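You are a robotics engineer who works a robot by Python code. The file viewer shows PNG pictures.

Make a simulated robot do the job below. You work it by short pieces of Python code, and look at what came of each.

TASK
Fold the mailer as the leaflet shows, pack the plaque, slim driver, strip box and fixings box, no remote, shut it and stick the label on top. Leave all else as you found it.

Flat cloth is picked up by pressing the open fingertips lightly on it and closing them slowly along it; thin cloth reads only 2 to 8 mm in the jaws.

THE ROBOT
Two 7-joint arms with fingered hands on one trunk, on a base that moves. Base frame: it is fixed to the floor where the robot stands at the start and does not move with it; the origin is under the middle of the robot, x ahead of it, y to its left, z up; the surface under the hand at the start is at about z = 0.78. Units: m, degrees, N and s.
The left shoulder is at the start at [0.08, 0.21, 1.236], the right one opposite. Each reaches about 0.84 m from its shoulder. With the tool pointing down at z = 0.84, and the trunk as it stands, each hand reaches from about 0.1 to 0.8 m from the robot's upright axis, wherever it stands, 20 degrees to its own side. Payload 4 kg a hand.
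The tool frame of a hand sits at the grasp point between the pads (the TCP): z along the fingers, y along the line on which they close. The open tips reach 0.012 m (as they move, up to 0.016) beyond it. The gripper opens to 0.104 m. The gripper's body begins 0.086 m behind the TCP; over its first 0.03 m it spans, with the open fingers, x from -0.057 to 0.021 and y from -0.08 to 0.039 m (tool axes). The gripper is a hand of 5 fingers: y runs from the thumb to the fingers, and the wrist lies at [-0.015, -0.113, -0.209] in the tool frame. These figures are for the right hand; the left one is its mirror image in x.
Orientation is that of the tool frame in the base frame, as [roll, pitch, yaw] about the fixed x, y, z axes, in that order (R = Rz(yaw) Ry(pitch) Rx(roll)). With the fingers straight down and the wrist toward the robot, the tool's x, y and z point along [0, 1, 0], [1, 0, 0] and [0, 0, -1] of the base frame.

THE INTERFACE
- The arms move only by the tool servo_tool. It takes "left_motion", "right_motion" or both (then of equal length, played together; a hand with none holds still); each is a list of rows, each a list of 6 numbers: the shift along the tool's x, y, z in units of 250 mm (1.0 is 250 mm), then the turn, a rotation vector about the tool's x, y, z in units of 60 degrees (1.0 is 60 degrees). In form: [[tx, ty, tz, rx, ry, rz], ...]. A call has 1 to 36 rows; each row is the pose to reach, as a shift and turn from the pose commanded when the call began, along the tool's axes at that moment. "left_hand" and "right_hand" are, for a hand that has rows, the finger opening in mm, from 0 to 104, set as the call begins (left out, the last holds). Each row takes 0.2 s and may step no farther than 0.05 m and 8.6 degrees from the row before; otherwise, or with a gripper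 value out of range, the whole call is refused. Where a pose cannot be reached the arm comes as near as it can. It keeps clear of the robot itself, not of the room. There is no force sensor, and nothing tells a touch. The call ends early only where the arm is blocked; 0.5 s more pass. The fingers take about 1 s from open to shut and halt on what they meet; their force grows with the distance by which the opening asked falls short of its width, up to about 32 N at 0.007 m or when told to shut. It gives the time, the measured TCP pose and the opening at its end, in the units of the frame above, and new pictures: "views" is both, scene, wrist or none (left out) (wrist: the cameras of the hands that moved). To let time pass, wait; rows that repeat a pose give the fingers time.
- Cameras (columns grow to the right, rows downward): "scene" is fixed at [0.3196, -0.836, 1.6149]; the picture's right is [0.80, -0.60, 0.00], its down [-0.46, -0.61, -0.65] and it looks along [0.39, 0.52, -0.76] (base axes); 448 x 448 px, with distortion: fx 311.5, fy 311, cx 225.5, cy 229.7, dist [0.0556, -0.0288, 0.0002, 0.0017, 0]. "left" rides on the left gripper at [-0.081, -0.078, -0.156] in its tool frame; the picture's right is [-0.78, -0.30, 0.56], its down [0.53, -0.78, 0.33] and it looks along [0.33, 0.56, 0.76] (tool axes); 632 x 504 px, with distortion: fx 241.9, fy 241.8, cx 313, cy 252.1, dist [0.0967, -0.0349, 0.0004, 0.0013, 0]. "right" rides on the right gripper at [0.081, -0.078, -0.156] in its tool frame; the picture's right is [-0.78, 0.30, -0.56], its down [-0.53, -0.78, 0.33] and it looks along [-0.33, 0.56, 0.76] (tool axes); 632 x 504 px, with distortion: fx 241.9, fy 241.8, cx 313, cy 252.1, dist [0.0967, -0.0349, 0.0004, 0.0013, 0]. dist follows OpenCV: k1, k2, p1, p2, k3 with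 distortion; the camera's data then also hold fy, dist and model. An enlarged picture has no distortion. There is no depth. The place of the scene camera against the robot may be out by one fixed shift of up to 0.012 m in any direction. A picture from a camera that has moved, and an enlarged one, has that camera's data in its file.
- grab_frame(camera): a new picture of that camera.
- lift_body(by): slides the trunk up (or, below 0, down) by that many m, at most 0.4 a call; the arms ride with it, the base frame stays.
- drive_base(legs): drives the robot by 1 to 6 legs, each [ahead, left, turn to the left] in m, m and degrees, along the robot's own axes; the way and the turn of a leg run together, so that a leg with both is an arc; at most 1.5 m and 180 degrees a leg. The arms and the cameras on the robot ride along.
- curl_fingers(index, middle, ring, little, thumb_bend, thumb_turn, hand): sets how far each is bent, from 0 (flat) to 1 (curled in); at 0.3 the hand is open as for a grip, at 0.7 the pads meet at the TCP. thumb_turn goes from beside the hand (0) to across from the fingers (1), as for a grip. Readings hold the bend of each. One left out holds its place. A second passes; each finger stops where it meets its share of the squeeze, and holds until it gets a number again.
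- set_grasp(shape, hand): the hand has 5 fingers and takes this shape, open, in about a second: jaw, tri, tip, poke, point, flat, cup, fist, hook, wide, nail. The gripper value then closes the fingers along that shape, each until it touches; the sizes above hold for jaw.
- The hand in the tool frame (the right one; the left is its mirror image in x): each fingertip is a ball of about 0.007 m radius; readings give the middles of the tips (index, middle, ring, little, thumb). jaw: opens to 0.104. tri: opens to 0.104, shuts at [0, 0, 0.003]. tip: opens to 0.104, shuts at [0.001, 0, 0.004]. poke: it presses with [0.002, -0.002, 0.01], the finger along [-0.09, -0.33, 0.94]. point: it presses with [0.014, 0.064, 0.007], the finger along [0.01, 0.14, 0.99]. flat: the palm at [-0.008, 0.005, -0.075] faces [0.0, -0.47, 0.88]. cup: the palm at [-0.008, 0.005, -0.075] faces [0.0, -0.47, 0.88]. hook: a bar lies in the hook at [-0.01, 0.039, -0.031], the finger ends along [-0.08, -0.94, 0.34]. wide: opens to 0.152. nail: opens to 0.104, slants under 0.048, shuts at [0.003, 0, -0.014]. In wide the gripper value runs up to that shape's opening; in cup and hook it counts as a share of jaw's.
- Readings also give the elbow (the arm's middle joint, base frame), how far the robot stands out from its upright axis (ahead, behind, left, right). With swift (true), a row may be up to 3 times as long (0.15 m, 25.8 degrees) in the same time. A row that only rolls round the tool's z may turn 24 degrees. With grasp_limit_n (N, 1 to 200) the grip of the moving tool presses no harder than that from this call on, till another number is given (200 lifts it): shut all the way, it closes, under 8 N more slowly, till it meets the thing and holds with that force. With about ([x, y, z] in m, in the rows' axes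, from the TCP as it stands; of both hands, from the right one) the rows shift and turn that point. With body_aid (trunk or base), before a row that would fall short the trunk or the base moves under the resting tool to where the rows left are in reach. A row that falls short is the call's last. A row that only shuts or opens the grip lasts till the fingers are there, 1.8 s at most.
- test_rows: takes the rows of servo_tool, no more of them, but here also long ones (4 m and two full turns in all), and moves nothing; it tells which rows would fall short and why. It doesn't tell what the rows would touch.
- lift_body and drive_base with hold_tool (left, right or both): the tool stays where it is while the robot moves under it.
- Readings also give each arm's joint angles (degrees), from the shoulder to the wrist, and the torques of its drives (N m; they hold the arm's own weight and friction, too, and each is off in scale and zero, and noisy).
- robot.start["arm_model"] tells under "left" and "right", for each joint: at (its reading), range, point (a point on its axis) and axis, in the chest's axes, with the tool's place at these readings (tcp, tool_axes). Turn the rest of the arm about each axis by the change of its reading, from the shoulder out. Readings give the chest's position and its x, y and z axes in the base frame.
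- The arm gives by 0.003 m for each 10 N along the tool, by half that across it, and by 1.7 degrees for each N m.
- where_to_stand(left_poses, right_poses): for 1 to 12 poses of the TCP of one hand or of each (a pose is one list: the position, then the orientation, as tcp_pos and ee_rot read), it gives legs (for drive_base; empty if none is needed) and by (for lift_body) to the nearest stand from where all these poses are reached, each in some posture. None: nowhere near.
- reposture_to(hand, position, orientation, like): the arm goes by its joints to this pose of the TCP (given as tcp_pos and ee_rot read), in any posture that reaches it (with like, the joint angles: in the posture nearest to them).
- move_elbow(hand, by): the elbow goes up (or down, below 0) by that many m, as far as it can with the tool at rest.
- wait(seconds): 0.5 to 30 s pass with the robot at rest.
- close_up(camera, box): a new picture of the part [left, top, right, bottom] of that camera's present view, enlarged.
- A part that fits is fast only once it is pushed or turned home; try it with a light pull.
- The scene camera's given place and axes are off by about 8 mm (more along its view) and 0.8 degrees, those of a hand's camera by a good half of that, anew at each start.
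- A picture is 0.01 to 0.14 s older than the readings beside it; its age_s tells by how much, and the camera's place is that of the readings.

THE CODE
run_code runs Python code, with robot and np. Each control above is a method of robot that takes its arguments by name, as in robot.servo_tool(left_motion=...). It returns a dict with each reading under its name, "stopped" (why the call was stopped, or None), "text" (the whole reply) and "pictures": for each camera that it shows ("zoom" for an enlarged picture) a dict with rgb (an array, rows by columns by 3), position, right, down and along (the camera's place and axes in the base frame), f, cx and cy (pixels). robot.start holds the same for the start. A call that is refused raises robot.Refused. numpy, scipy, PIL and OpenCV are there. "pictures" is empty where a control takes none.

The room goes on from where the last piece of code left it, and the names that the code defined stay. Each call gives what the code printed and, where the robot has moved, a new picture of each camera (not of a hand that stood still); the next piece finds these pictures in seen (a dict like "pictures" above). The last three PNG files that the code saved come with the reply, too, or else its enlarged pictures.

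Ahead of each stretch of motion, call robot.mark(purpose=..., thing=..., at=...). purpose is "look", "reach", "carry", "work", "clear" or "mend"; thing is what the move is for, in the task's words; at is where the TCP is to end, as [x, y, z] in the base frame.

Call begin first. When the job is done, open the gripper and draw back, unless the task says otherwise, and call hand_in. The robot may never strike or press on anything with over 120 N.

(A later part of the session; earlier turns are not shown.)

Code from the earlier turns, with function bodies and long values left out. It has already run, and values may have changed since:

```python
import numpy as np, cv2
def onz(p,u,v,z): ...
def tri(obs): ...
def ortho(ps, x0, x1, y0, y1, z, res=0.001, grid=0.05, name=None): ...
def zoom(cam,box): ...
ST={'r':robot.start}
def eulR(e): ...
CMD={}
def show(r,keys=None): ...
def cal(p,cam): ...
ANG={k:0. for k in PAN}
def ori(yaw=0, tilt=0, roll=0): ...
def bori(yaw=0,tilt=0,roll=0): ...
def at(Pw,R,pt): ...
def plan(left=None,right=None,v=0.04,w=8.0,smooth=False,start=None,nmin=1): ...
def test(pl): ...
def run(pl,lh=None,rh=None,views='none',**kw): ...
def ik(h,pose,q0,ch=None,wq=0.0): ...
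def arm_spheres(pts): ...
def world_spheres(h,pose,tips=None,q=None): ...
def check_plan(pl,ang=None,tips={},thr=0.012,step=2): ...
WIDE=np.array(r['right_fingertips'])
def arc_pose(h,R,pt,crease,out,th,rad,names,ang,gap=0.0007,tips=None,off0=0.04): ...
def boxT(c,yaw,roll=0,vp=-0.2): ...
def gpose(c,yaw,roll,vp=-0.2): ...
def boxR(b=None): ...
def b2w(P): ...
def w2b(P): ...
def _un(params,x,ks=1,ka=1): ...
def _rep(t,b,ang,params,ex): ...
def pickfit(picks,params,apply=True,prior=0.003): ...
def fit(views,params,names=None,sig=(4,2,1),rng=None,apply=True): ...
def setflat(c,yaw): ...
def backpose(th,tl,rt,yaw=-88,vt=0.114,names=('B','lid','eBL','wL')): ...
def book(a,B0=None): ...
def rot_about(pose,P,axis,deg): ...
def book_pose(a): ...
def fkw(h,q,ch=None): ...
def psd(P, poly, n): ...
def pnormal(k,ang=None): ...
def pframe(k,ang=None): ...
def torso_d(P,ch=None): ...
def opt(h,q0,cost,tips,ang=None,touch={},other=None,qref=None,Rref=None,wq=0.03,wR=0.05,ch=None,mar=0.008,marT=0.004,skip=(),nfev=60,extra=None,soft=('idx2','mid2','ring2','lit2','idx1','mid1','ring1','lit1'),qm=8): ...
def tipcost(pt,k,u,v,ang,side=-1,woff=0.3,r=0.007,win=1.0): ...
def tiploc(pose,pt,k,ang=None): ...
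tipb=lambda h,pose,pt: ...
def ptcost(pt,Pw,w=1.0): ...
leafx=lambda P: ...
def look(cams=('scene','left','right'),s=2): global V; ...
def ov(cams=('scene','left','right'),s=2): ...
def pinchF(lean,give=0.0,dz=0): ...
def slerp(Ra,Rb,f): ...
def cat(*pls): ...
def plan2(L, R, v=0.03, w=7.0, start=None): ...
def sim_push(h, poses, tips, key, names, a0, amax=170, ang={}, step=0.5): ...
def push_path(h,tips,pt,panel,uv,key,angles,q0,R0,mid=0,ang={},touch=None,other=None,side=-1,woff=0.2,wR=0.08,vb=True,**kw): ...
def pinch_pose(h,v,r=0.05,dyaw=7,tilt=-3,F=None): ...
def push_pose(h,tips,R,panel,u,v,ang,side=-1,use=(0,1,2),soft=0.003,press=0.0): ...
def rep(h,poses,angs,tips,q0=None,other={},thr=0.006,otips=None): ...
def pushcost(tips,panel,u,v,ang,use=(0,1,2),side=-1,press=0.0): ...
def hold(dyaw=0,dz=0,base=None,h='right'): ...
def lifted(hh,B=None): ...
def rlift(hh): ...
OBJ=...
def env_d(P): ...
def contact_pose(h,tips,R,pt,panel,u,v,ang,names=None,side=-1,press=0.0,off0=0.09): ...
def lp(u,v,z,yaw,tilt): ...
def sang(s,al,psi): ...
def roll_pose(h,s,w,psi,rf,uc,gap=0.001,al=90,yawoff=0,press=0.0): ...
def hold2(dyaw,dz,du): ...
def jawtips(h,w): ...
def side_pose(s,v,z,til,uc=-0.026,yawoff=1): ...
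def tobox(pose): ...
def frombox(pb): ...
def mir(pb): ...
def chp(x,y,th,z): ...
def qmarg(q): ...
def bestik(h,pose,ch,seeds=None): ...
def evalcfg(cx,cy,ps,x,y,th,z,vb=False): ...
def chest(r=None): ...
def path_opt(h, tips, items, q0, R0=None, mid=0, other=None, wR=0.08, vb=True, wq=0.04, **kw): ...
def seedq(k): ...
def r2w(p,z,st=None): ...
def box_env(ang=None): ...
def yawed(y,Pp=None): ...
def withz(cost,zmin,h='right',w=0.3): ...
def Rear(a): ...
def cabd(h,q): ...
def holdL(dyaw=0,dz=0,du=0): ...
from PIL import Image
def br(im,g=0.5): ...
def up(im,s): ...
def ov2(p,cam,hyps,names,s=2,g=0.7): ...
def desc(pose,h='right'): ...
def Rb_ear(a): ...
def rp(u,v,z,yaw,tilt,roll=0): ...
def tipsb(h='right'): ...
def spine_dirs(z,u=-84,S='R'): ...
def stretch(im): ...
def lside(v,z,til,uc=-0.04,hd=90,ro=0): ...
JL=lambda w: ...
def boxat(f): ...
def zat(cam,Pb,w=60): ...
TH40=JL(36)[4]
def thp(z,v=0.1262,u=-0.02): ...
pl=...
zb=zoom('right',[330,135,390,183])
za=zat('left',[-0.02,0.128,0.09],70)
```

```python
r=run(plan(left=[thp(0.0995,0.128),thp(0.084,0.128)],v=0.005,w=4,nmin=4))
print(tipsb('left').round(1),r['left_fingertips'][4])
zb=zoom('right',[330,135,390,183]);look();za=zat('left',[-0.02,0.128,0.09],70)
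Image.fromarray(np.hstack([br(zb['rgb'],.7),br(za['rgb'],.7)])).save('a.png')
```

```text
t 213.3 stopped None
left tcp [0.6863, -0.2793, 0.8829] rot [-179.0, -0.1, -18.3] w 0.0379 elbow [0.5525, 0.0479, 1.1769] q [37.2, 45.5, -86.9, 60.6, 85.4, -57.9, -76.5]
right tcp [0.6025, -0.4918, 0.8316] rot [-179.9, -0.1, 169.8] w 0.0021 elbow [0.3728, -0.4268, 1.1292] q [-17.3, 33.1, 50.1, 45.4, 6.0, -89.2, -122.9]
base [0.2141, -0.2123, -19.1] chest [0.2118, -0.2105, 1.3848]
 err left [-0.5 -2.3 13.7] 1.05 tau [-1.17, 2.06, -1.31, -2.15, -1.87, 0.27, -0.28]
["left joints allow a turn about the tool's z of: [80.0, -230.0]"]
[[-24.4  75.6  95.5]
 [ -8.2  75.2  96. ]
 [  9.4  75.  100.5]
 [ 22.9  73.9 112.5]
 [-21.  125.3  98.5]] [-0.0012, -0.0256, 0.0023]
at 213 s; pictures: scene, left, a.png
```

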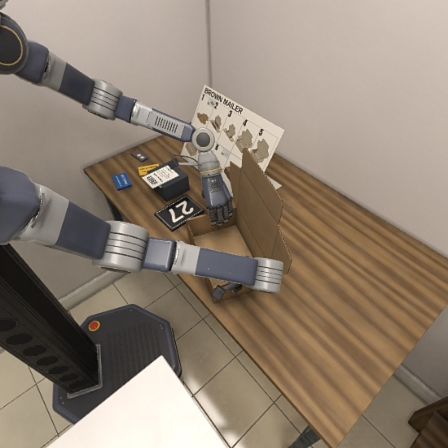

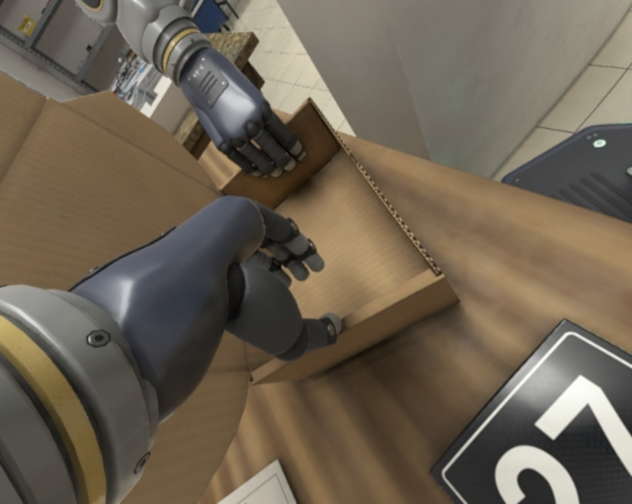

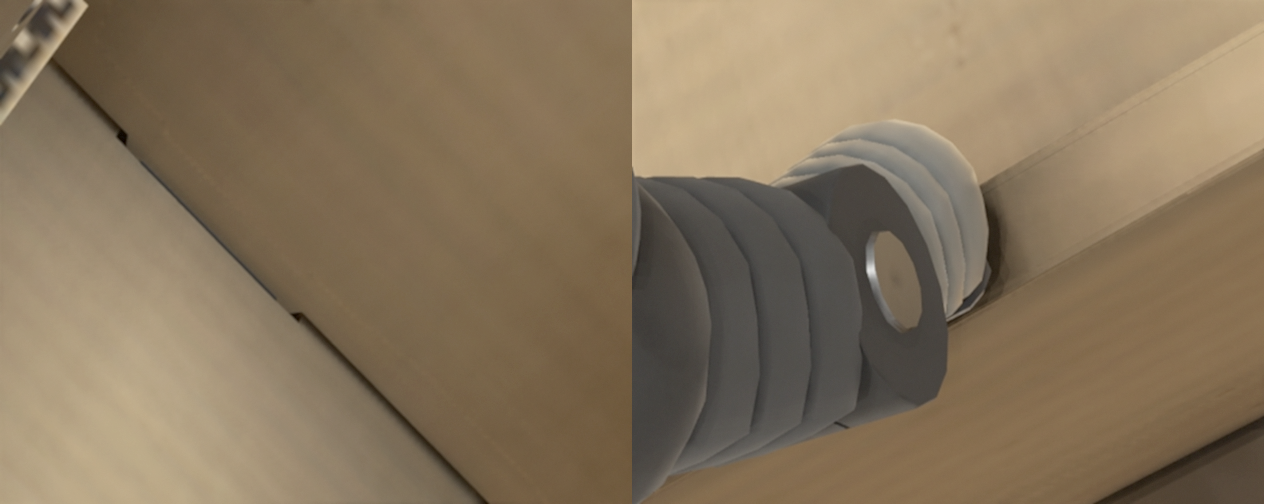

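```python
r=run(plan(left=[thp(0.066,0.131)],v=0.005,w=4,nmin=4))
print(tipsb('left').round(1),r['left_fingertips'][4])
zb=zoom('right',[330,135,390,183]);look();za=zat('left',[-0.02,0.128,0.09],70)
Image.fromarray(np.hstack([br(zb['rgb'],.7),br(za['rgb'],.7)])).save('a.png')
```

```text
STOPPED time: 214.6
left_tcp_pos: [0.6946, -0.279, 0.8812]
left_ee_rot: [-177.3, 0.0, -17.9]
left_grip_width: 0.0326
left_shape: jaw
left_bend: [0.57, 0.56, 0.56, 0.56, 0.58, 1.0]
left_fingertips: [[-0.0057, 0.0241, 0.0045], [0.0105, 0.0248, 0.004], [0.0281, 0.0254, -0.0005], [0.0416, 0.0266, -0.0125], [0.0026, -0.0277, 0.0038]]
left_joint angles: [36.0, 46.1, -86.4, 60.7, 83.4, -58.2, -74.1]
left_joint torques: [-0.23, 7.47, 2.06, 2.39, 0.7, 0.22, -0.06]
left_elbow: [0.5559, 0.0428, 1.1745]
right_tcp_pos: [0.6059, -0.4926, 0.8317]
right_ee_rot: [-180.0, -0.4, 169.8]
right_grip_width: 0.0017
right_shape: jaw
right_bend: [0.7, 0.71, 0.71, 0.71, 0.67, 1.0]
right_fingertips: [[0.0059, 0.0067, 0.0041], [-0.0113, 0.0061, 0.0024], [-0.0267, 0.0044, -0.0012], [-0.0419, 0.0032, -0.0116], [0.0001, -0.0118, 0.0024]]
right_joint angles: [-17.4, 33.1, 50.0, 45.9, 6.0, -89.8, -122.7]
right_joint torques: [-0.77, 7.51, -1.44, 3.36, 0.85, -0.02, -0.14]
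right_elbow: [0.373, -0.4259, 1.1241]
left joints allow a turn about the tool's z of: [80.0, -230.0]
trunk travel left (down, up): [-0.76, 0.08]
robot x, y, heading: [0.2141, -0.2124, -19.2]
stands out: [0.548, 0.27, 0.429, 0.305]
chest position: [0.2177, -0.2126, 1.3843]
chest axes: [[0.9452, -0.3265, -0.004], [0.3265, 0.9452, -0.0007], [0.004, -0.0006, 1.0]]
stopped in row 4 (left hand): the arm was blocked; the commanded pose is now the measured one
[[-16.5  78.8  93.1]
 [ -0.3  78.5  93.5]
 [ 17.3  78.2  98. ]
 [ 30.8  76.9 109.9]
 [ -9.8 130.7  96.2]] [0.0026, -0.0277, 0.0038]
at 215 s; pictures: scene, left, a.png
```

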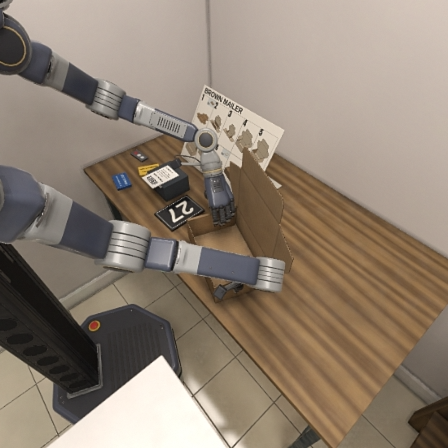

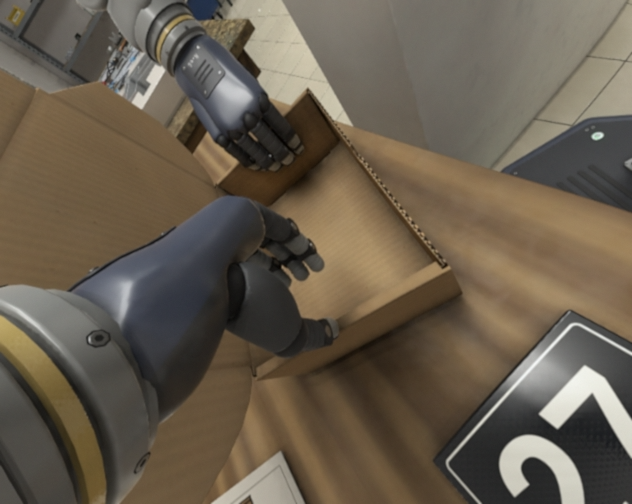

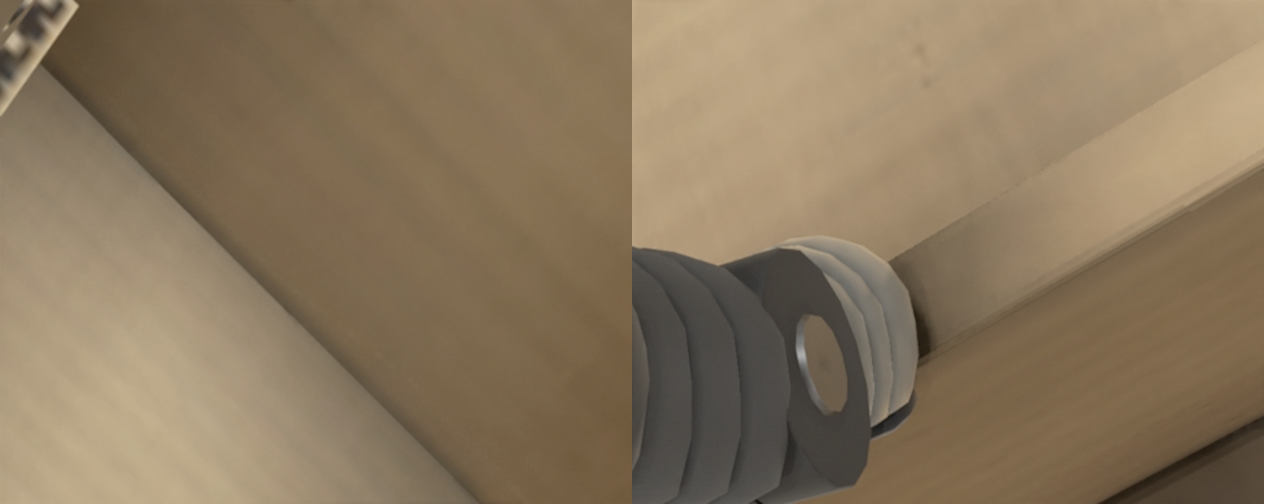

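```python
THR=jawtips('right',36)[4]
def thr_(z,v=-0.1262,u=-0.02): return at(b2w([u,v,z]),bori(89,0,0),THR)
look();fit([(V[c],c) for c in V],['x','y','yaw'],rng={'yaw':2})
print(tipsb().round(1))
vc=(tipsb()[:2,1].mean()+tipsb()[4,1])/2000;vi=vc+0.0029;print(vc,vi)
robot.mark(purpose='work',thing='mailer: right inner flap, pressed home',at=thr_(0.098,vi)[0].round(3).tolist())
Lu=(CMD['left'][0]+[0,0,0.03],CMD['left'][1])
pl=plan(right=[side_pose(-1,-vc,0.048,0),side_pose(-1,-vc,0.10,0),side_pose(-1,0.118,0.112,0),thr_(0.112,vi),thr_(0.0995,vi)],left=[Lu],v=0.02,w=4)
r=run(pl,rh=36,grasp_limit_n=32)
print(tipsb().round(1))
look();z1=zat('right',[-0.046,0.126,0.002],60);z2=zat('left',[-0.046,-0.126,0.002],60);z3=zat('right',[-0.02,-0.128,0.09],70)
Image.fromarray(np.hstack([br(z1['rgb'],.7),br(z2['rgb'],.7)])).save('a.png');Image.fromarray(br(z3['rgb'],.7)).save('b.png')
```

```text
fit [ 0.6655 -0.3805  0.7825] {'yaw': -16.11, 'roll': 0.0, 'pitch': 0.0} {} 1657.6
[[ -32.7 -118.2   45.1]
 [ -15.5 -117.    46.7]
 [   0.  -117.1   50.2]
 [  15.3 -116.8   60.5]
 [ -25.  -136.    46.8]]
-0.12681750220876423 -0.12391750220876423
t 216.6 stopped None
left tcp [0.6919, -0.279, 0.909] rot [-178.2, -0.2, -18.0] w 0.0365 elbow [0.5575, 0.0547, 1.1836] q [38.9, 47.9, -87.2, 65.9, 83.9, -60.2, -71.1]
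right tcp [0.6173, -0.4674, 0.8855] rot [-179.9, 0.2, 162.9] w 0.0364 elbow [0.3539, -0.3981, 1.1204] q [-27.6, 30.2, 51.6, 61.6, 11.5, -94.3, -109.7]
base [0.2141, -0.2123, -19.1] chest [0.216, -0.2123, 1.3842]
 err left [-2.7  0.  -2.2] 0.93 tau [-0.27, 9.51, 3.06, 3.26, 0.99, 0.11, -0.06]
 err right [-2.2  1.7  0.8] 0.22 tau [-0.76, 7.1, -1.86, 4.09, 0.87, -0.4, 0.0]
["left joints allow a turn about the tool's z of: [110.0, -230.0]", "right joints allow a turn about the tool's z of: [250.0, -90.0]"]
[[ -27.9  -71.4   98.8]
 [ -11.2  -71.8   98.3]
 [   6.3  -71.1  102.8]
 [  20.3  -69.2  114.7]
 [ -23.2 -123.4  100.4]]
at 217 s; pictures: scene, right, left, a.png, b.png
```

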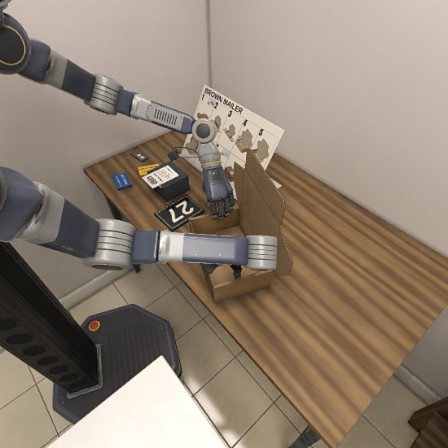

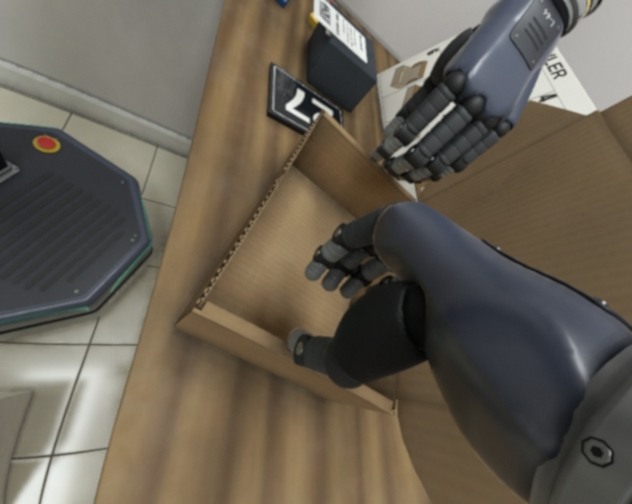

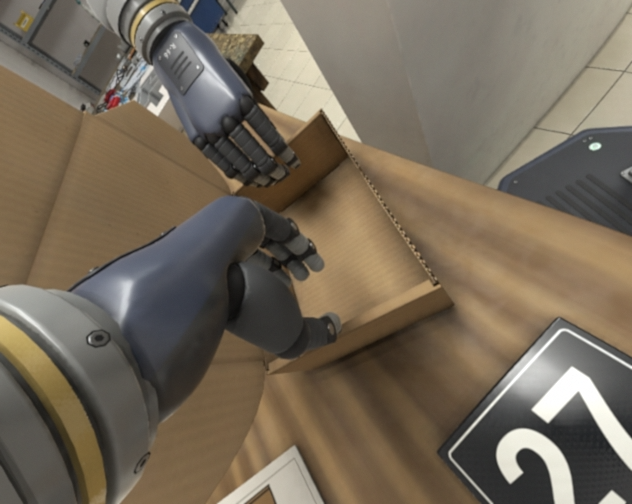

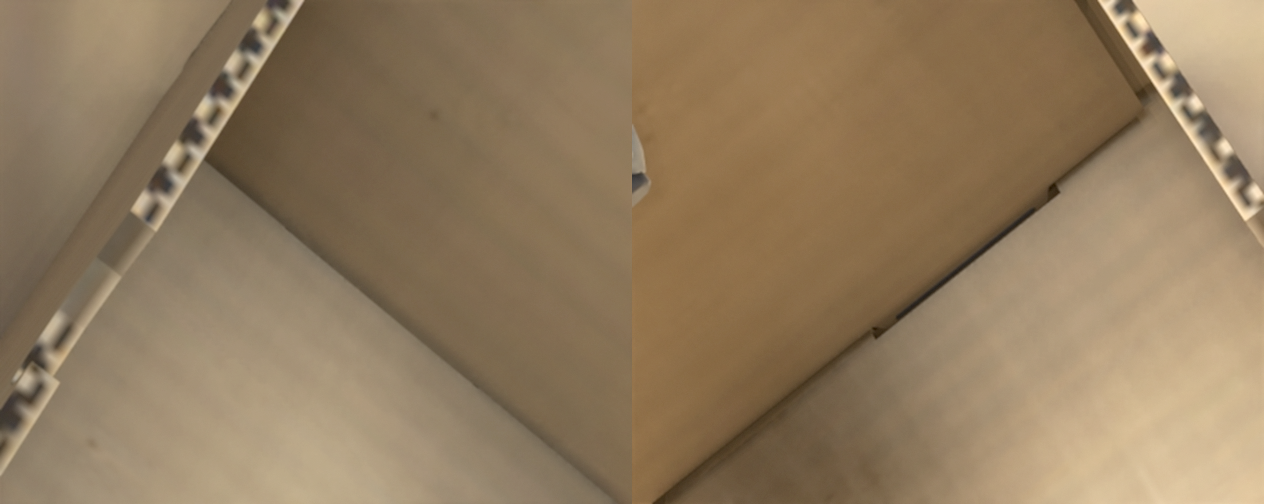

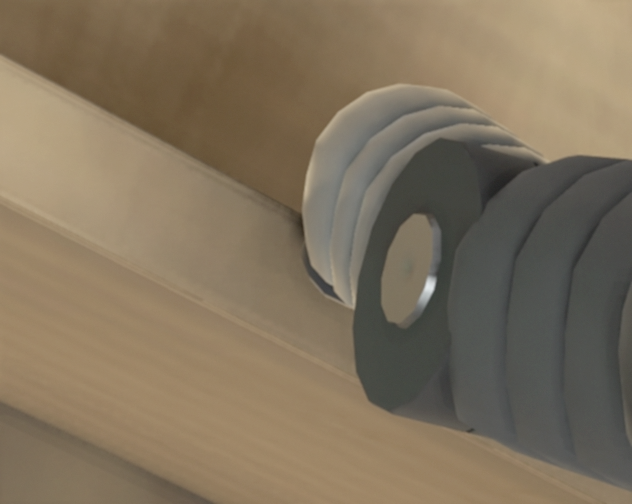

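```python
fit([(V[c],c) for c in V],['x','y','yaw'],rng={'yaw':3});print(tipsb().round(1)[4])
p0=CMD['right'];dv=boxR()@[0,-0.002,0]
r=run(plan(right=[(p0[0]+dv+[0,0,-0.001],p0[1]),(p0[0]+dv*1.3+[0,0,-0.0235],p0[1])],v=0.005,w=4,nmin=4))
print(tipsb().round(1)[4])
look();z2=zat('left',[-0.046,-0.126,0.002],60);z3=zat('right',[-0.02,-0.128,0.09],70)
Image.fromarray(np.hstack([br(z3['rgb'],.7),br(z2['rgb'],.7)])).save('a.png')
```

```text
fit [ 0.669  -0.3839  0.7825] {'yaw': -18.08, 'roll': 0.0, 'pitch': 0.0} {} 1894.0
[ -23.4 -121.9  100.4]
t 217.9 stopped None
left tcp [0.6886, -0.2757, 0.9091] rot [-178.3, -0.3, -18.1] w 0.0365 elbow [0.5589, 0.0545, 1.1819] q [38.4, 47.8, -87.0, 65.0, 84.2, -60.1, -71.7]
right tcp [0.6193, -0.4696, 0.8815] rot [-178.3, 0.6, 162.6] w 0.0383 elbow [0.3579, -0.3977, 1.1221] q [-27.2, 31.3, 51.9, 59.3, 9.2, -92.0, -110.1]
base [0.214, -0.2123, -19.1] chest [0.2095, -0.2079, 1.3849]
 err right [ 0.6  2.  20.3] 1.83 tau [-1.38, -4.84, 0.53, -4.71, -1.56, 2.5, -0.64]
["right joints allow a turn about the tool's z of: [250.0, -90.0]"]
[ -22.7 -122.    97.3]
at 218 s; pictures: scene, right, a.png
```

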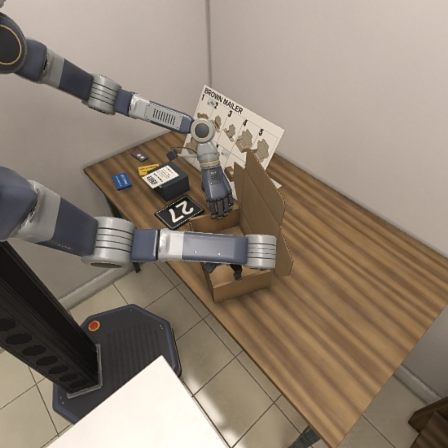

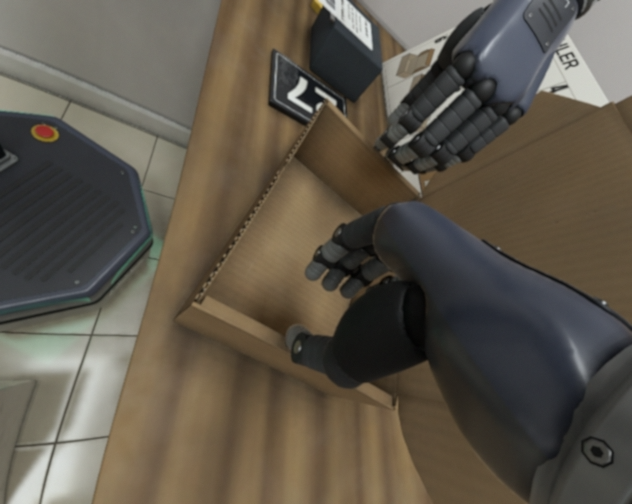

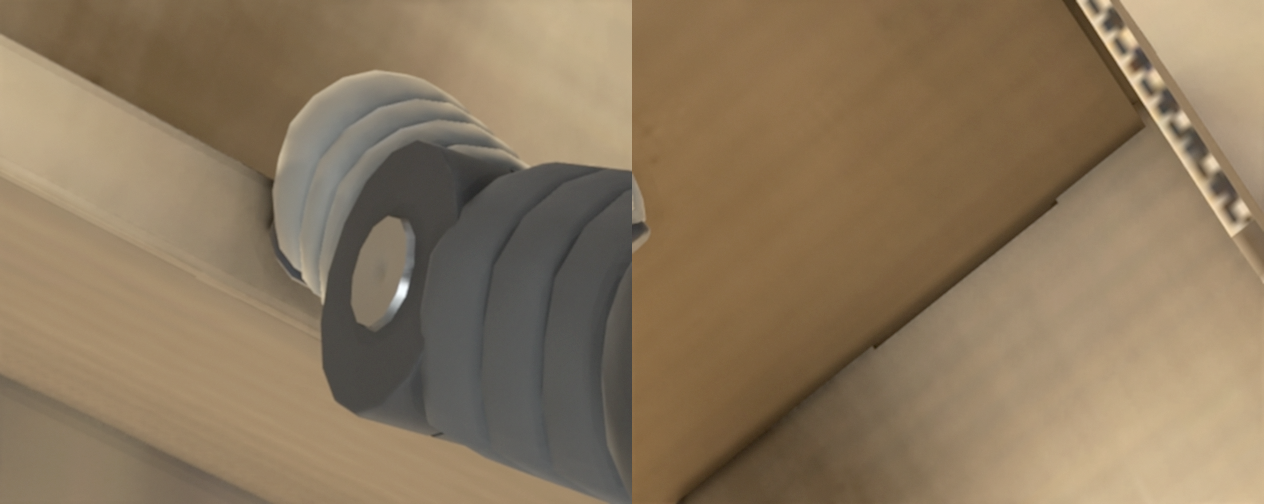

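```python
ANG.update({'oL':90,'sL':92,'iL':88,'oR':90,'sR':92,'iR':88})
zs=zoom('scene',[135,150,215,235]);zr=zoom('right',[255,0,395,130])
Image.fromarray(up(zs['rgb'],2)).save('a.png');Image.fromarray(up(zr['rgb'],2)).save('b.png');print(zs['rgb'].shape,zr['rgb'].shape)
```

```text
(448, 448, 3) (504, 632, 3)
at 218 s; pictures: a.png, b.png
```

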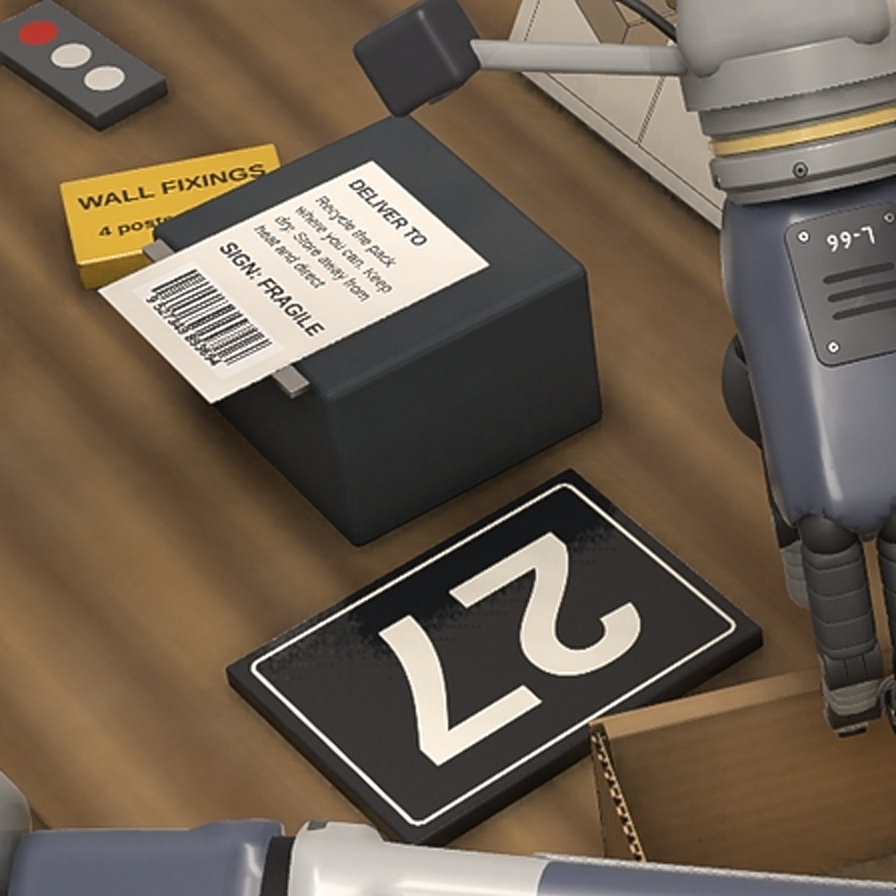

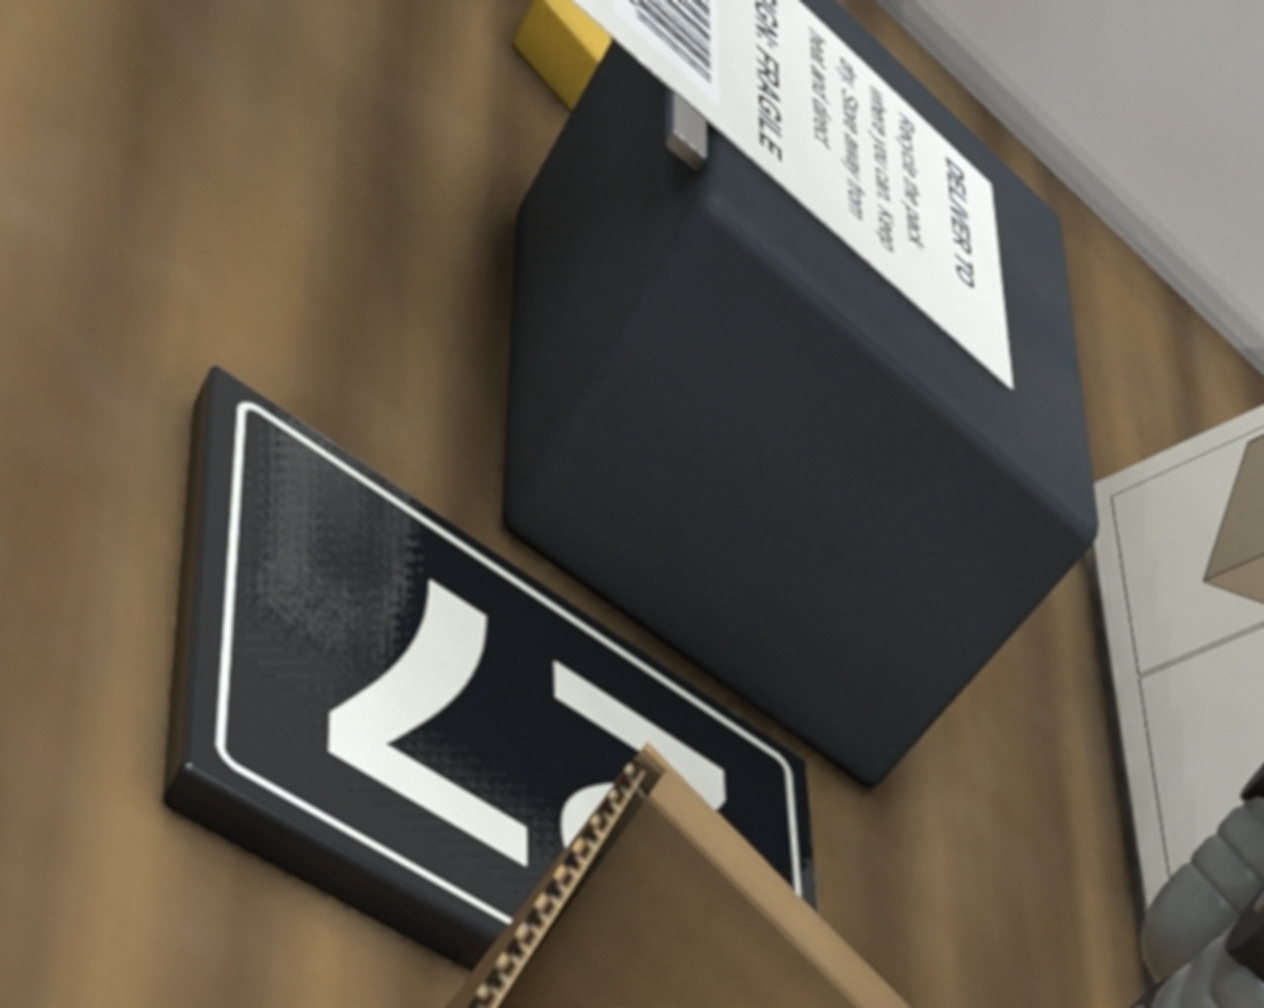

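```python
cs,cr=cal(zs,'scene'),cal(zr,'right')
hp=lambda x:(x+.5)/2-.5
def T2(a,b): 
    X,e=tri([(cs,hp(a[0]),hp(a[1])),(cr,hp(b[0]),hp(b[1]))]);return X.round(4),np.round(e,4)
print('FL',T2((227,668),(215,366)));print('BL',T2((570,469),(805,762)));print('FR',T2((417,841),(188,763)))
for n,p in (('FL',(227,668)),('BL',(570,469)),('BR',(763,630))): print(n,onz(cs,hp(p[0]),hp(p[1]),0.7916).round(4))
for n,p in (('FL',(215,366)),('BL',(805,762)),('FR',(188,763))): print(n,onz(cr,hp(p[0]),hp(p[1]),0.7916).round(4))
print('FRbot',onz(cr,hp(165),hp(803),0.781).round(4))
print('disp front',T2((358,547),(505,522)),'back',T2((601,420),(872,787)))
print('disp top front',T2((330,392),(712,200)),'back',T2((586,262),(1097,527)))
print('label BR',T2((489,265),(1013,388)),'BL',T2((374,162),(992,183)))
zl=zoom('scene',[180,82,290,192]);Image.fromarray(up(zl['rgb'],2)).save('a.png')
```

```text
FL (array([ 0.5788, -0.0609,  0.7862]), array([0.0005, 0.0005]))
BL (array([ 0.7272, -0.049 ,  0.7869]), array([0.0007, 0.0007]))
FR (array([ 0.5891, -0.1693,  0.7872]), array([0.0004, 0.0004]))
FL [ 0.5764 -0.0662  0.7916]
BL [ 0.7241 -0.0533  0.7916]
BR [ 0.7335 -0.1621  0.7916]
FL [ 0.5781 -0.0704  0.7916]
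BL [ 0.724  -0.0579  0.7916]
FR [ 0.5876 -0.1757  0.7916]
FRbot [ 0.5878 -0.1736  0.781 ]
disp front (array([ 0.6476, -0.0305,  0.7798]), array([0.0005, 0.0005])) back (array([ 0.754 , -0.0273,  0.7803]), array([0.0007, 0.0007]))
disp top front (array([ 0.6497, -0.0268,  0.8501]), array([0.0003, 0.0003])) back (array([ 0.7565, -0.0226,  0.851 ]), array([0.0004, 0.0004]))
label BR (array([ 0.7276, -0.0063,  0.8538]), array([0.0007, 0.0007])) BL (array([0.7242, 0.0686, 0.8542]), array([0.0005, 0.0005]))
at 218 s; pictures: a.png
```

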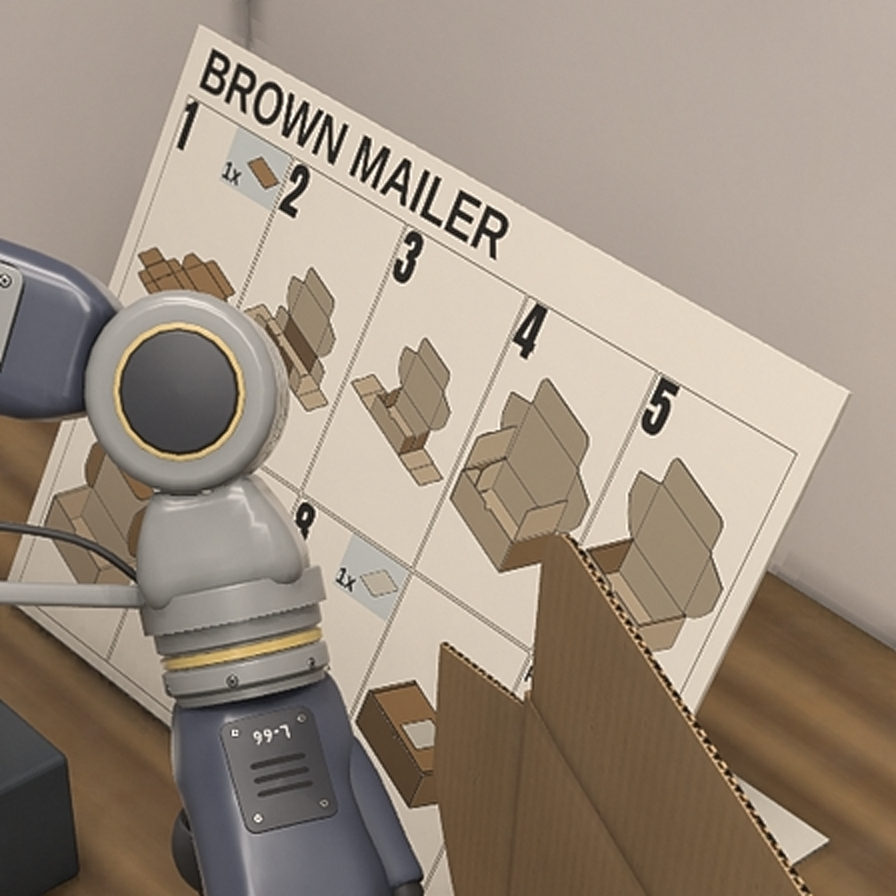

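```python
PC=np.array([0.6558,-0.1138]);PY=4.7
OBJ['plaque']=([PC[0],PC[1],0.786],PY,[0.074,0.054,0.0053])
print(WIDE)
def plq(z): return at([PC[0],PC[1],z],ori(PY-90,0,0),[0.008,0,0])
Rpark=(np.array([0.44,-0.53,1.0]),ori(15,0,0))
R1=(np.array(ST['r']['right_tcp_pos'])+[0,0,0.035],CMD['right'][1])
Lover=plq(0.895)
pl=plan(right=[R1,Rpark],left=[(CMD['left'][0]+[0,0,0.01],CMD['left'][1]),Lover],v=0.04,w=8)
check_plan(pl,None,{'left':JL(104),'right':jawtips('right',60)},0.012,2)
```

```text
[[ 0.0057  0.0819 -0.013 ]
 [-0.0109  0.0829 -0.0119]
 [-0.0274  0.0793 -0.0149]
 [-0.0442  0.0739 -0.033 ]
 [-0.0007 -0.084  -0.0142]]
0 l q[39, 49, -87, 66, 84, -61, -69] el[0.56, 0.06, 1.19]; r q[-26, 33, 52, 60, 9, -96, -110] el[0.36, -0.4, 1.13]; LR mid1-mid0 74
2 l q[51, 46, -91, 73, 80, -60, -67] el[0.52, 0.1, 1.18]; r q[-35, 25, 59, 80, 16, -100, -98] el[0.32, -0.38, 1.11]; LR mid0-mid0 136
4 l q[64, 43, -96, 79, 77, -60, -66] el[0.48, 0.12, 1.17]; r q[-48, 12, 70, 96, 26, -97, -82] el[0.25, -0.39, 1.09]; LR mid0-mid0 213
6 l q[76, 41, -101, 83, 75, -59, -68] el[0.44, 0.14, 1.16]; r q[-61, -19, 67, 110, 47, -78, -50] el[0.12, -0.49, 1.11]; LR mid0-idx1 293
8 l q[89, 40, -106, 85, 75, -59, -70] el[0.4, 0.16, 1.16]; r q[-43, -31, 52, 122, 46, -70, -36] el[0.06, -0.49, 1.14]; LR arm-arm 371
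at 218 s; pictures: none, as the robot has not moved
```

```python
Rpark=(np.array([0.475,-0.56,1.0]),ori(15,0,0))
robot.mark(purpose='reach',thing='plaque',at=plq(0.79)[0].round(3).tolist())
pl=plan(right=[R1,Rpark],left=[(CMD['left'][0]+[0,0,0.01],CMD['left'][1]),Lover],v=0.04,w=8)
r=run(pl,lh=104,rh=50)
r=robot.set_grasp(shape='wide',hand='left');show(r);print(r['left_fingertips'])
look();fit([(V[c],c) for c in V],['x','y','yaw','B','lid'],rng={'yaw':3})
ortho(cal(V['left'],'left'),0.55,0.77,-0.2,0.0,0.7916,res=0.00025,grid=0.01,name='a.png')
z1=zat('right',[-0.02,0.126,0.002],90);z2=zat('left',[-0.02,-0.126,0.002],70)
Image.fromarray(np.hstack([br(z1['rgb'],.7),br(z2['rgb'],.7)])).save('b.png')
```

```text
t 220.3 stopped None
left tcp [0.646, -0.1134, 0.8917] rot [179.0, 0.2, 4.5] w 0.0975 elbow [0.3973, 0.1574, 1.1614] q [91.2, 40.8, -108.3, 85.6, 77.5, -57.7, -72.1]
right tcp [0.4746, -0.5596, 1.0014] rot [179.8, 0.4, 104.9] w 0.05 elbow [0.1183, -0.4647, 1.1075] q [-45.3, -18.3, 62.9, 116.3, 42.7, -79.6, -43.7]
base [0.2141, -0.2123, -19.1] chest [0.2139, -0.2115, 1.3853]
 err left [-1.8  1.1 -3.3] 1.04 tau [-0.59, 5.44, 2.78, 3.77, 0.96, 0.08, 0.08]
 err right [-0.4  0.4  1.4] 0.46 tau [-0.72, -0.42, 1.46, 4.2, 0.52, 0.65, -0.08]
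["left joints allow a turn about the tool's z of: [160.0, -40.0]", "right joints allow a turn about the tool's z of: [120.0, -70.0]"]
t 221.3 stopped None
left tcp [0.6447, -0.1134, 0.8906] rot [179.0, 0.2, 4.5] w 0.1496 elbow [0.3998, 0.1595, 1.1636] q [91.2, 40.8, -108.3, 85.7, 77.5, -57.8, -72.1]
right tcp [0.4725, -0.5594, 1.0002] rot [179.8, 0.4, 105.0] w 0.05 elbow [0.1183, -0.4647, 1.1075] q [-45.3, -18.3, 62.9, 116.3, 42.7, -79.6, -43.8]
base [0.2141, -0.2123, -19.1] chest [0.213, -0.2115, 1.3853]
[[-0.0055, 0.0819, -0.0131], [0.011, 0.0804, -0.0105], [0.0275, 0.079, -0.0124], [0.0447, 0.0744, -0.0341], [-0.0001, -0.0836, -0.0148]]
fit [ 0.6678 -0.3827  0.7825] {'yaw': -18.16, 'roll': 0.0, 'pitch': 0.0} {'B': 85.8, 'lid': 4.4} 2871.5
at 221 s; pictures: scene, right, left, a.png, b.png
```

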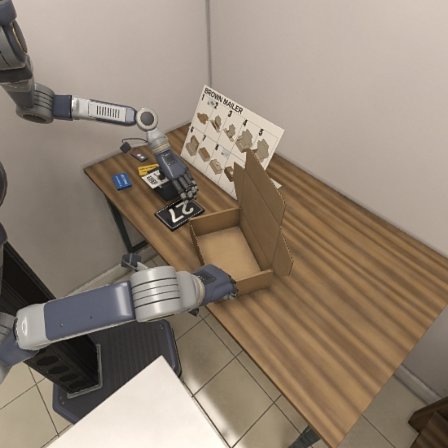

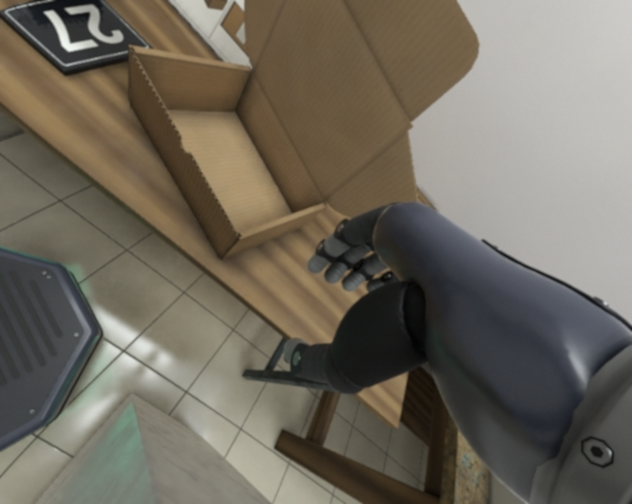

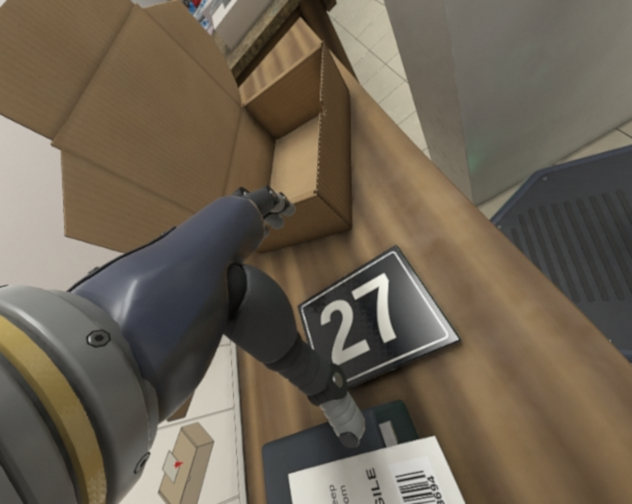

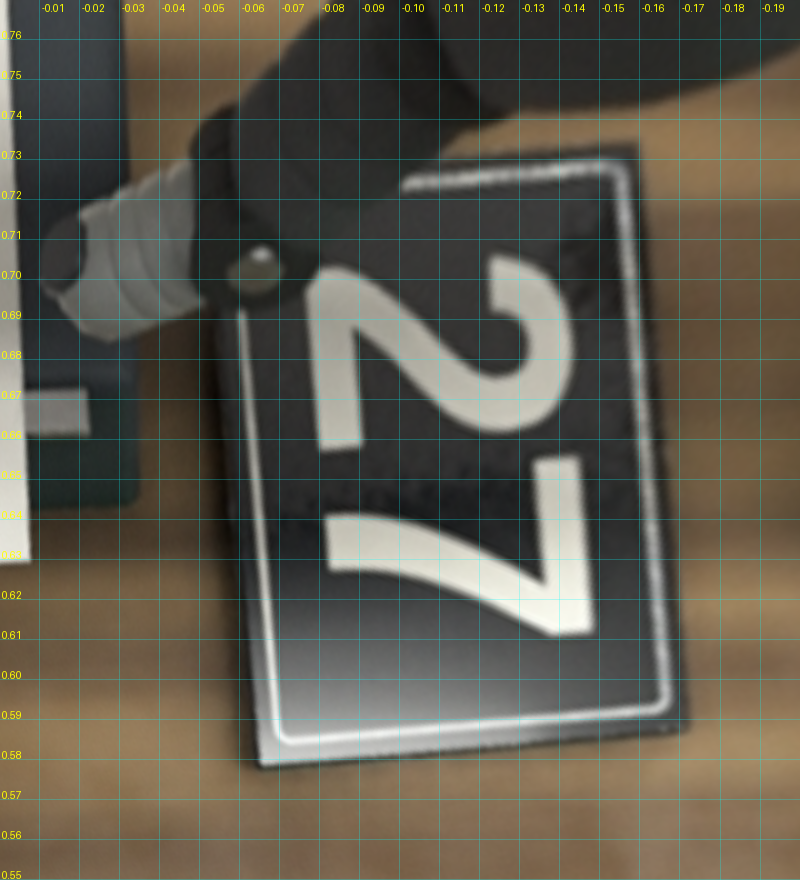

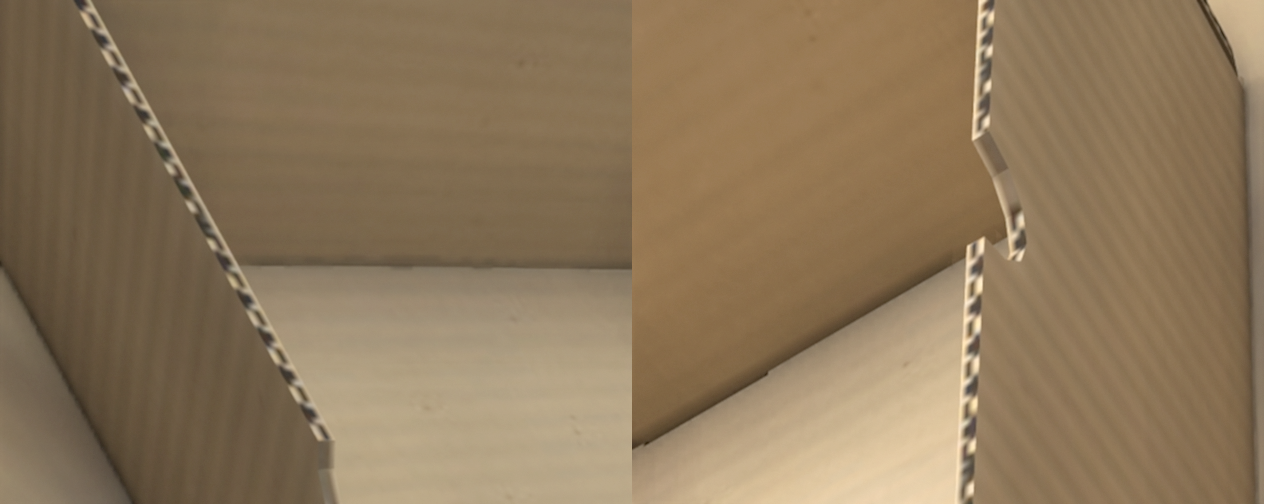

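```python
r=ST['r'];CMD['left']=(CMD['left'][0]+np.array([-0.0010,0.0008,-0.0035]),eulR(r['left_ee_rot']))
PC=np.array([0.6565,-0.1130]);PY=4.8
pl={'left':[plq(z) for z in (0.888,0.878,0.858,0.83,0.806,0.7945,0.7905)]}
r=run(pl,lh=121)
pm=(np.array(r['left_tcp_pos']),eulR(r['left_ee_rot']))
print(np.array([pm[0]+pm[1]@np.array(t) for t in r['left_fingertips']]).round(4),r['left_fingertips'])
```

```text
t 223.2 stopped None
left tcp [0.6454, -0.1121, 0.7915] rot [-179.9, 0.1, 5.0] w 0.1189 elbow [0.4049, 0.1173, 1.1302] q [84.2, 31.6, -105.1, 64.3, 79.2, -50.2, -87.7]
right tcp [0.4725, -0.5596, 1.0001] rot [179.8, 0.4, 105.0] w 0.05 elbow [0.1183, -0.4647, 1.1075] q [-45.3, -18.4, 62.8, 116.3, 42.7, -79.6, -43.8]
base [0.2141, -0.2123, -19.1] chest [0.2131, -0.2117, 1.3853]
 err left [-3.1  1.6  1. ] 0.24 tau [-0.63, 5.11, 2.37, 3.73, 1.09, 0.02, 0.0]
["left joints allow a turn about the tool's z of: [130.0, -30.0]"]
[[ 0.6456 -0.1799  0.7937]
 [ 0.6618 -0.1784  0.7927]
 [ 0.6789 -0.1775  0.7947]
 [ 0.6943 -0.1717  0.8149]
 [ 0.6394 -0.0454  0.7951]] [[-0.0057, 0.0676, -0.0023], [0.0106, 0.0675, -0.0013], [0.0277, 0.0681, -0.0034], [0.0435, 0.0636, -0.0236], [-0.0002, -0.067, -0.0035]]
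at 223 s; pictures: scene, left
```

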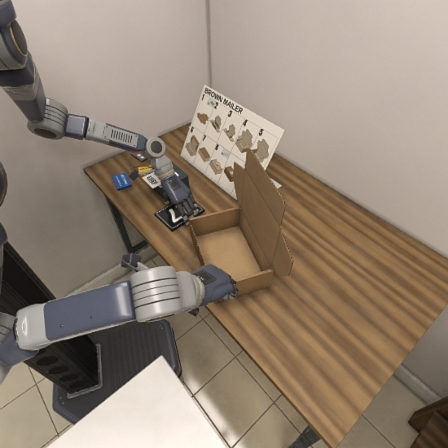

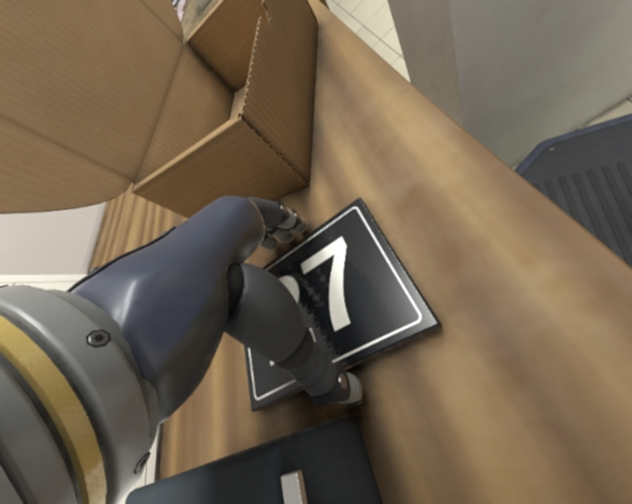

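```python
PC=PC+[0.007,-0.0005]
r=run({'left':[plq(0.7872),plq(0.7865)]})
r=run({'left':[plq(0.7868)]*3},lh=80,grasp_limit_n=32)
pm=(np.array(r['left_tcp_pos']),eulR(r['left_ee_rot']))
print(np.array([pm[0]+pm[1]@np.array(t) for t in r['left_fingertips']]).round(4),r['left_fingertips'])
robot.mark(purpose='carry',thing='plaque',at=b2w([-0.005,-0.025,0.012]).round(3).tolist())
r=run({'left':[plq(z) for z in (0.792,0.802,0.82)]})
print(r['left_fingertips'])
```

```text
t 223.8 stopped None
left tcp [0.6527, -0.1148, 0.7865] rot [-180.0, 0.1, 5.0] w 0.1189 elbow [0.4102, 0.1152, 1.1332] q [81.4, 31.6, -102.7, 62.1, 80.3, -50.2, -88.9]
right tcp [0.4727, -0.5596, 1.0001] rot [179.8, 0.4, 105.0] w 0.05 elbow [0.1183, -0.4647, 1.1075] q [-45.3, -18.4, 62.8, 116.3, 42.7, -79.6, -43.8]
base [0.2141, -0.2123, -19.1] chest [0.2132, -0.2117, 1.3854]
 err left [-2.8 -0.6  0. ] 0.22 tau [-0.33, 4.46, 2.17, 3.12, 0.84, 0.05, -0.01]
["left joints allow a turn about the tool's z of: [120.0, -40.0]"]
t 224.7 stopped None
left tcp [0.6533, -0.1178, 0.789] rot [179.1, -0.1, 4.9] w 0.1106 elbow [0.4129, 0.1103, 1.1297] q [81.5, 31.4, -102.3, 62.1, 81.1, -50.5, -89.7]
right tcp [0.4732, -0.5595, 0.9995] rot [179.8, 0.4, 105.0] w 0.05 elbow [0.1183, -0.4647, 1.1075] q [-45.4, -18.3, 62.9, 116.2, 42.6, -79.6, -43.8]
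base [0.2141, -0.2124, -19.1] chest [0.2134, -0.2118, 1.3852]
 err left [-2.2 -3.6  2.2] 0.91 tau [0.1, 6.13, 1.71, 1.34, -0.69, 0.01, -0.02]
["left joints allow a turn about the tool's z of: [120.0, -40.0]"]
[[ 0.6534 -0.1793  0.7895]
 [ 0.6694 -0.175   0.7877]
 [ 0.686  -0.1726  0.7895]
 [ 0.7007 -0.162   0.8048]
 [ 0.6479 -0.0532  0.7892]] [[-0.0052, 0.0613, 0.0005], [0.0112, 0.0583, 0.0022], [0.0279, 0.0574, 0.0005], [0.0435, 0.0483, -0.015], [0.0001, -0.0648, -0.0012]]
t 225.8 stopped None
left tcp [0.6526, -0.1134, 0.82] rot [-179.9, 0.0, 5.2] w 0.02 elbow [0.4095, 0.1299, 1.141] q [85.1, 34.9, -105.9, 70.3, 78.4, -52.2, -82.0]
right tcp [0.4736, -0.5592, 0.9995] rot [179.8, 0.4, 105.0] w 0.05 elbow [0.1183, -0.4647, 1.1075] q [-45.4, -18.3, 62.9, 116.2, 42.6, -79.7, -43.9]
base [0.2141, -0.2123, -19.1] chest [0.2139, -0.2114, 1.385]
 err left [-2.9  0.8  0. ] 0.41 tau [-0.75, 4.83, 2.47, 3.69, 1.11, 0.02, -0.02]
["left joints allow a turn about the tool's z of: [140.0, -40.0]"]
[[-0.0061, 0.0274, 0.0068], [0.0115, 0.0399, 0.0046], [0.0276, 0.0484, 0.002], [0.0424, 0.0471, -0.0145], [0.0002, -0.0108, 0.004]]
at 226 s; pictures: scene, left
```

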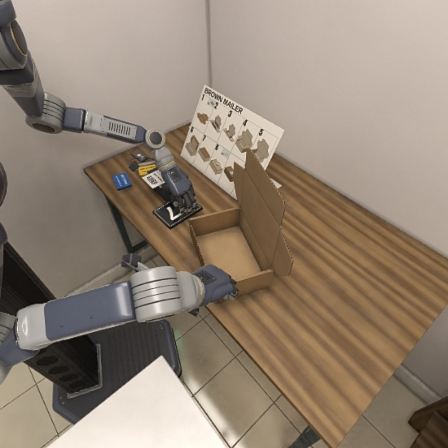

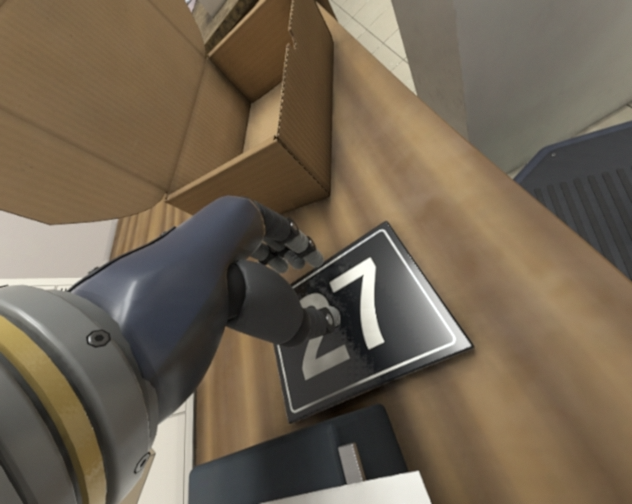

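```python
look()
ortho(cal(V['left'],'left'),0.55,0.77,-0.2,0.0,0.7905,res=0.00025,grid=0.01,name='a.png')
za=zoom('left',[430,315,490,363]);Image.fromarray(br(za['rgb'],.6)).save('b.png')
zs=zoom('scene',[148,190,208,235]);Image.fromarray(up(br(zs['rgb'],.7),2)).save('c.png');print(zs['rgb'].shape)
```

```text
(448, 448, 3)
at 226 s; pictures: a.png, b.png, c.png
```

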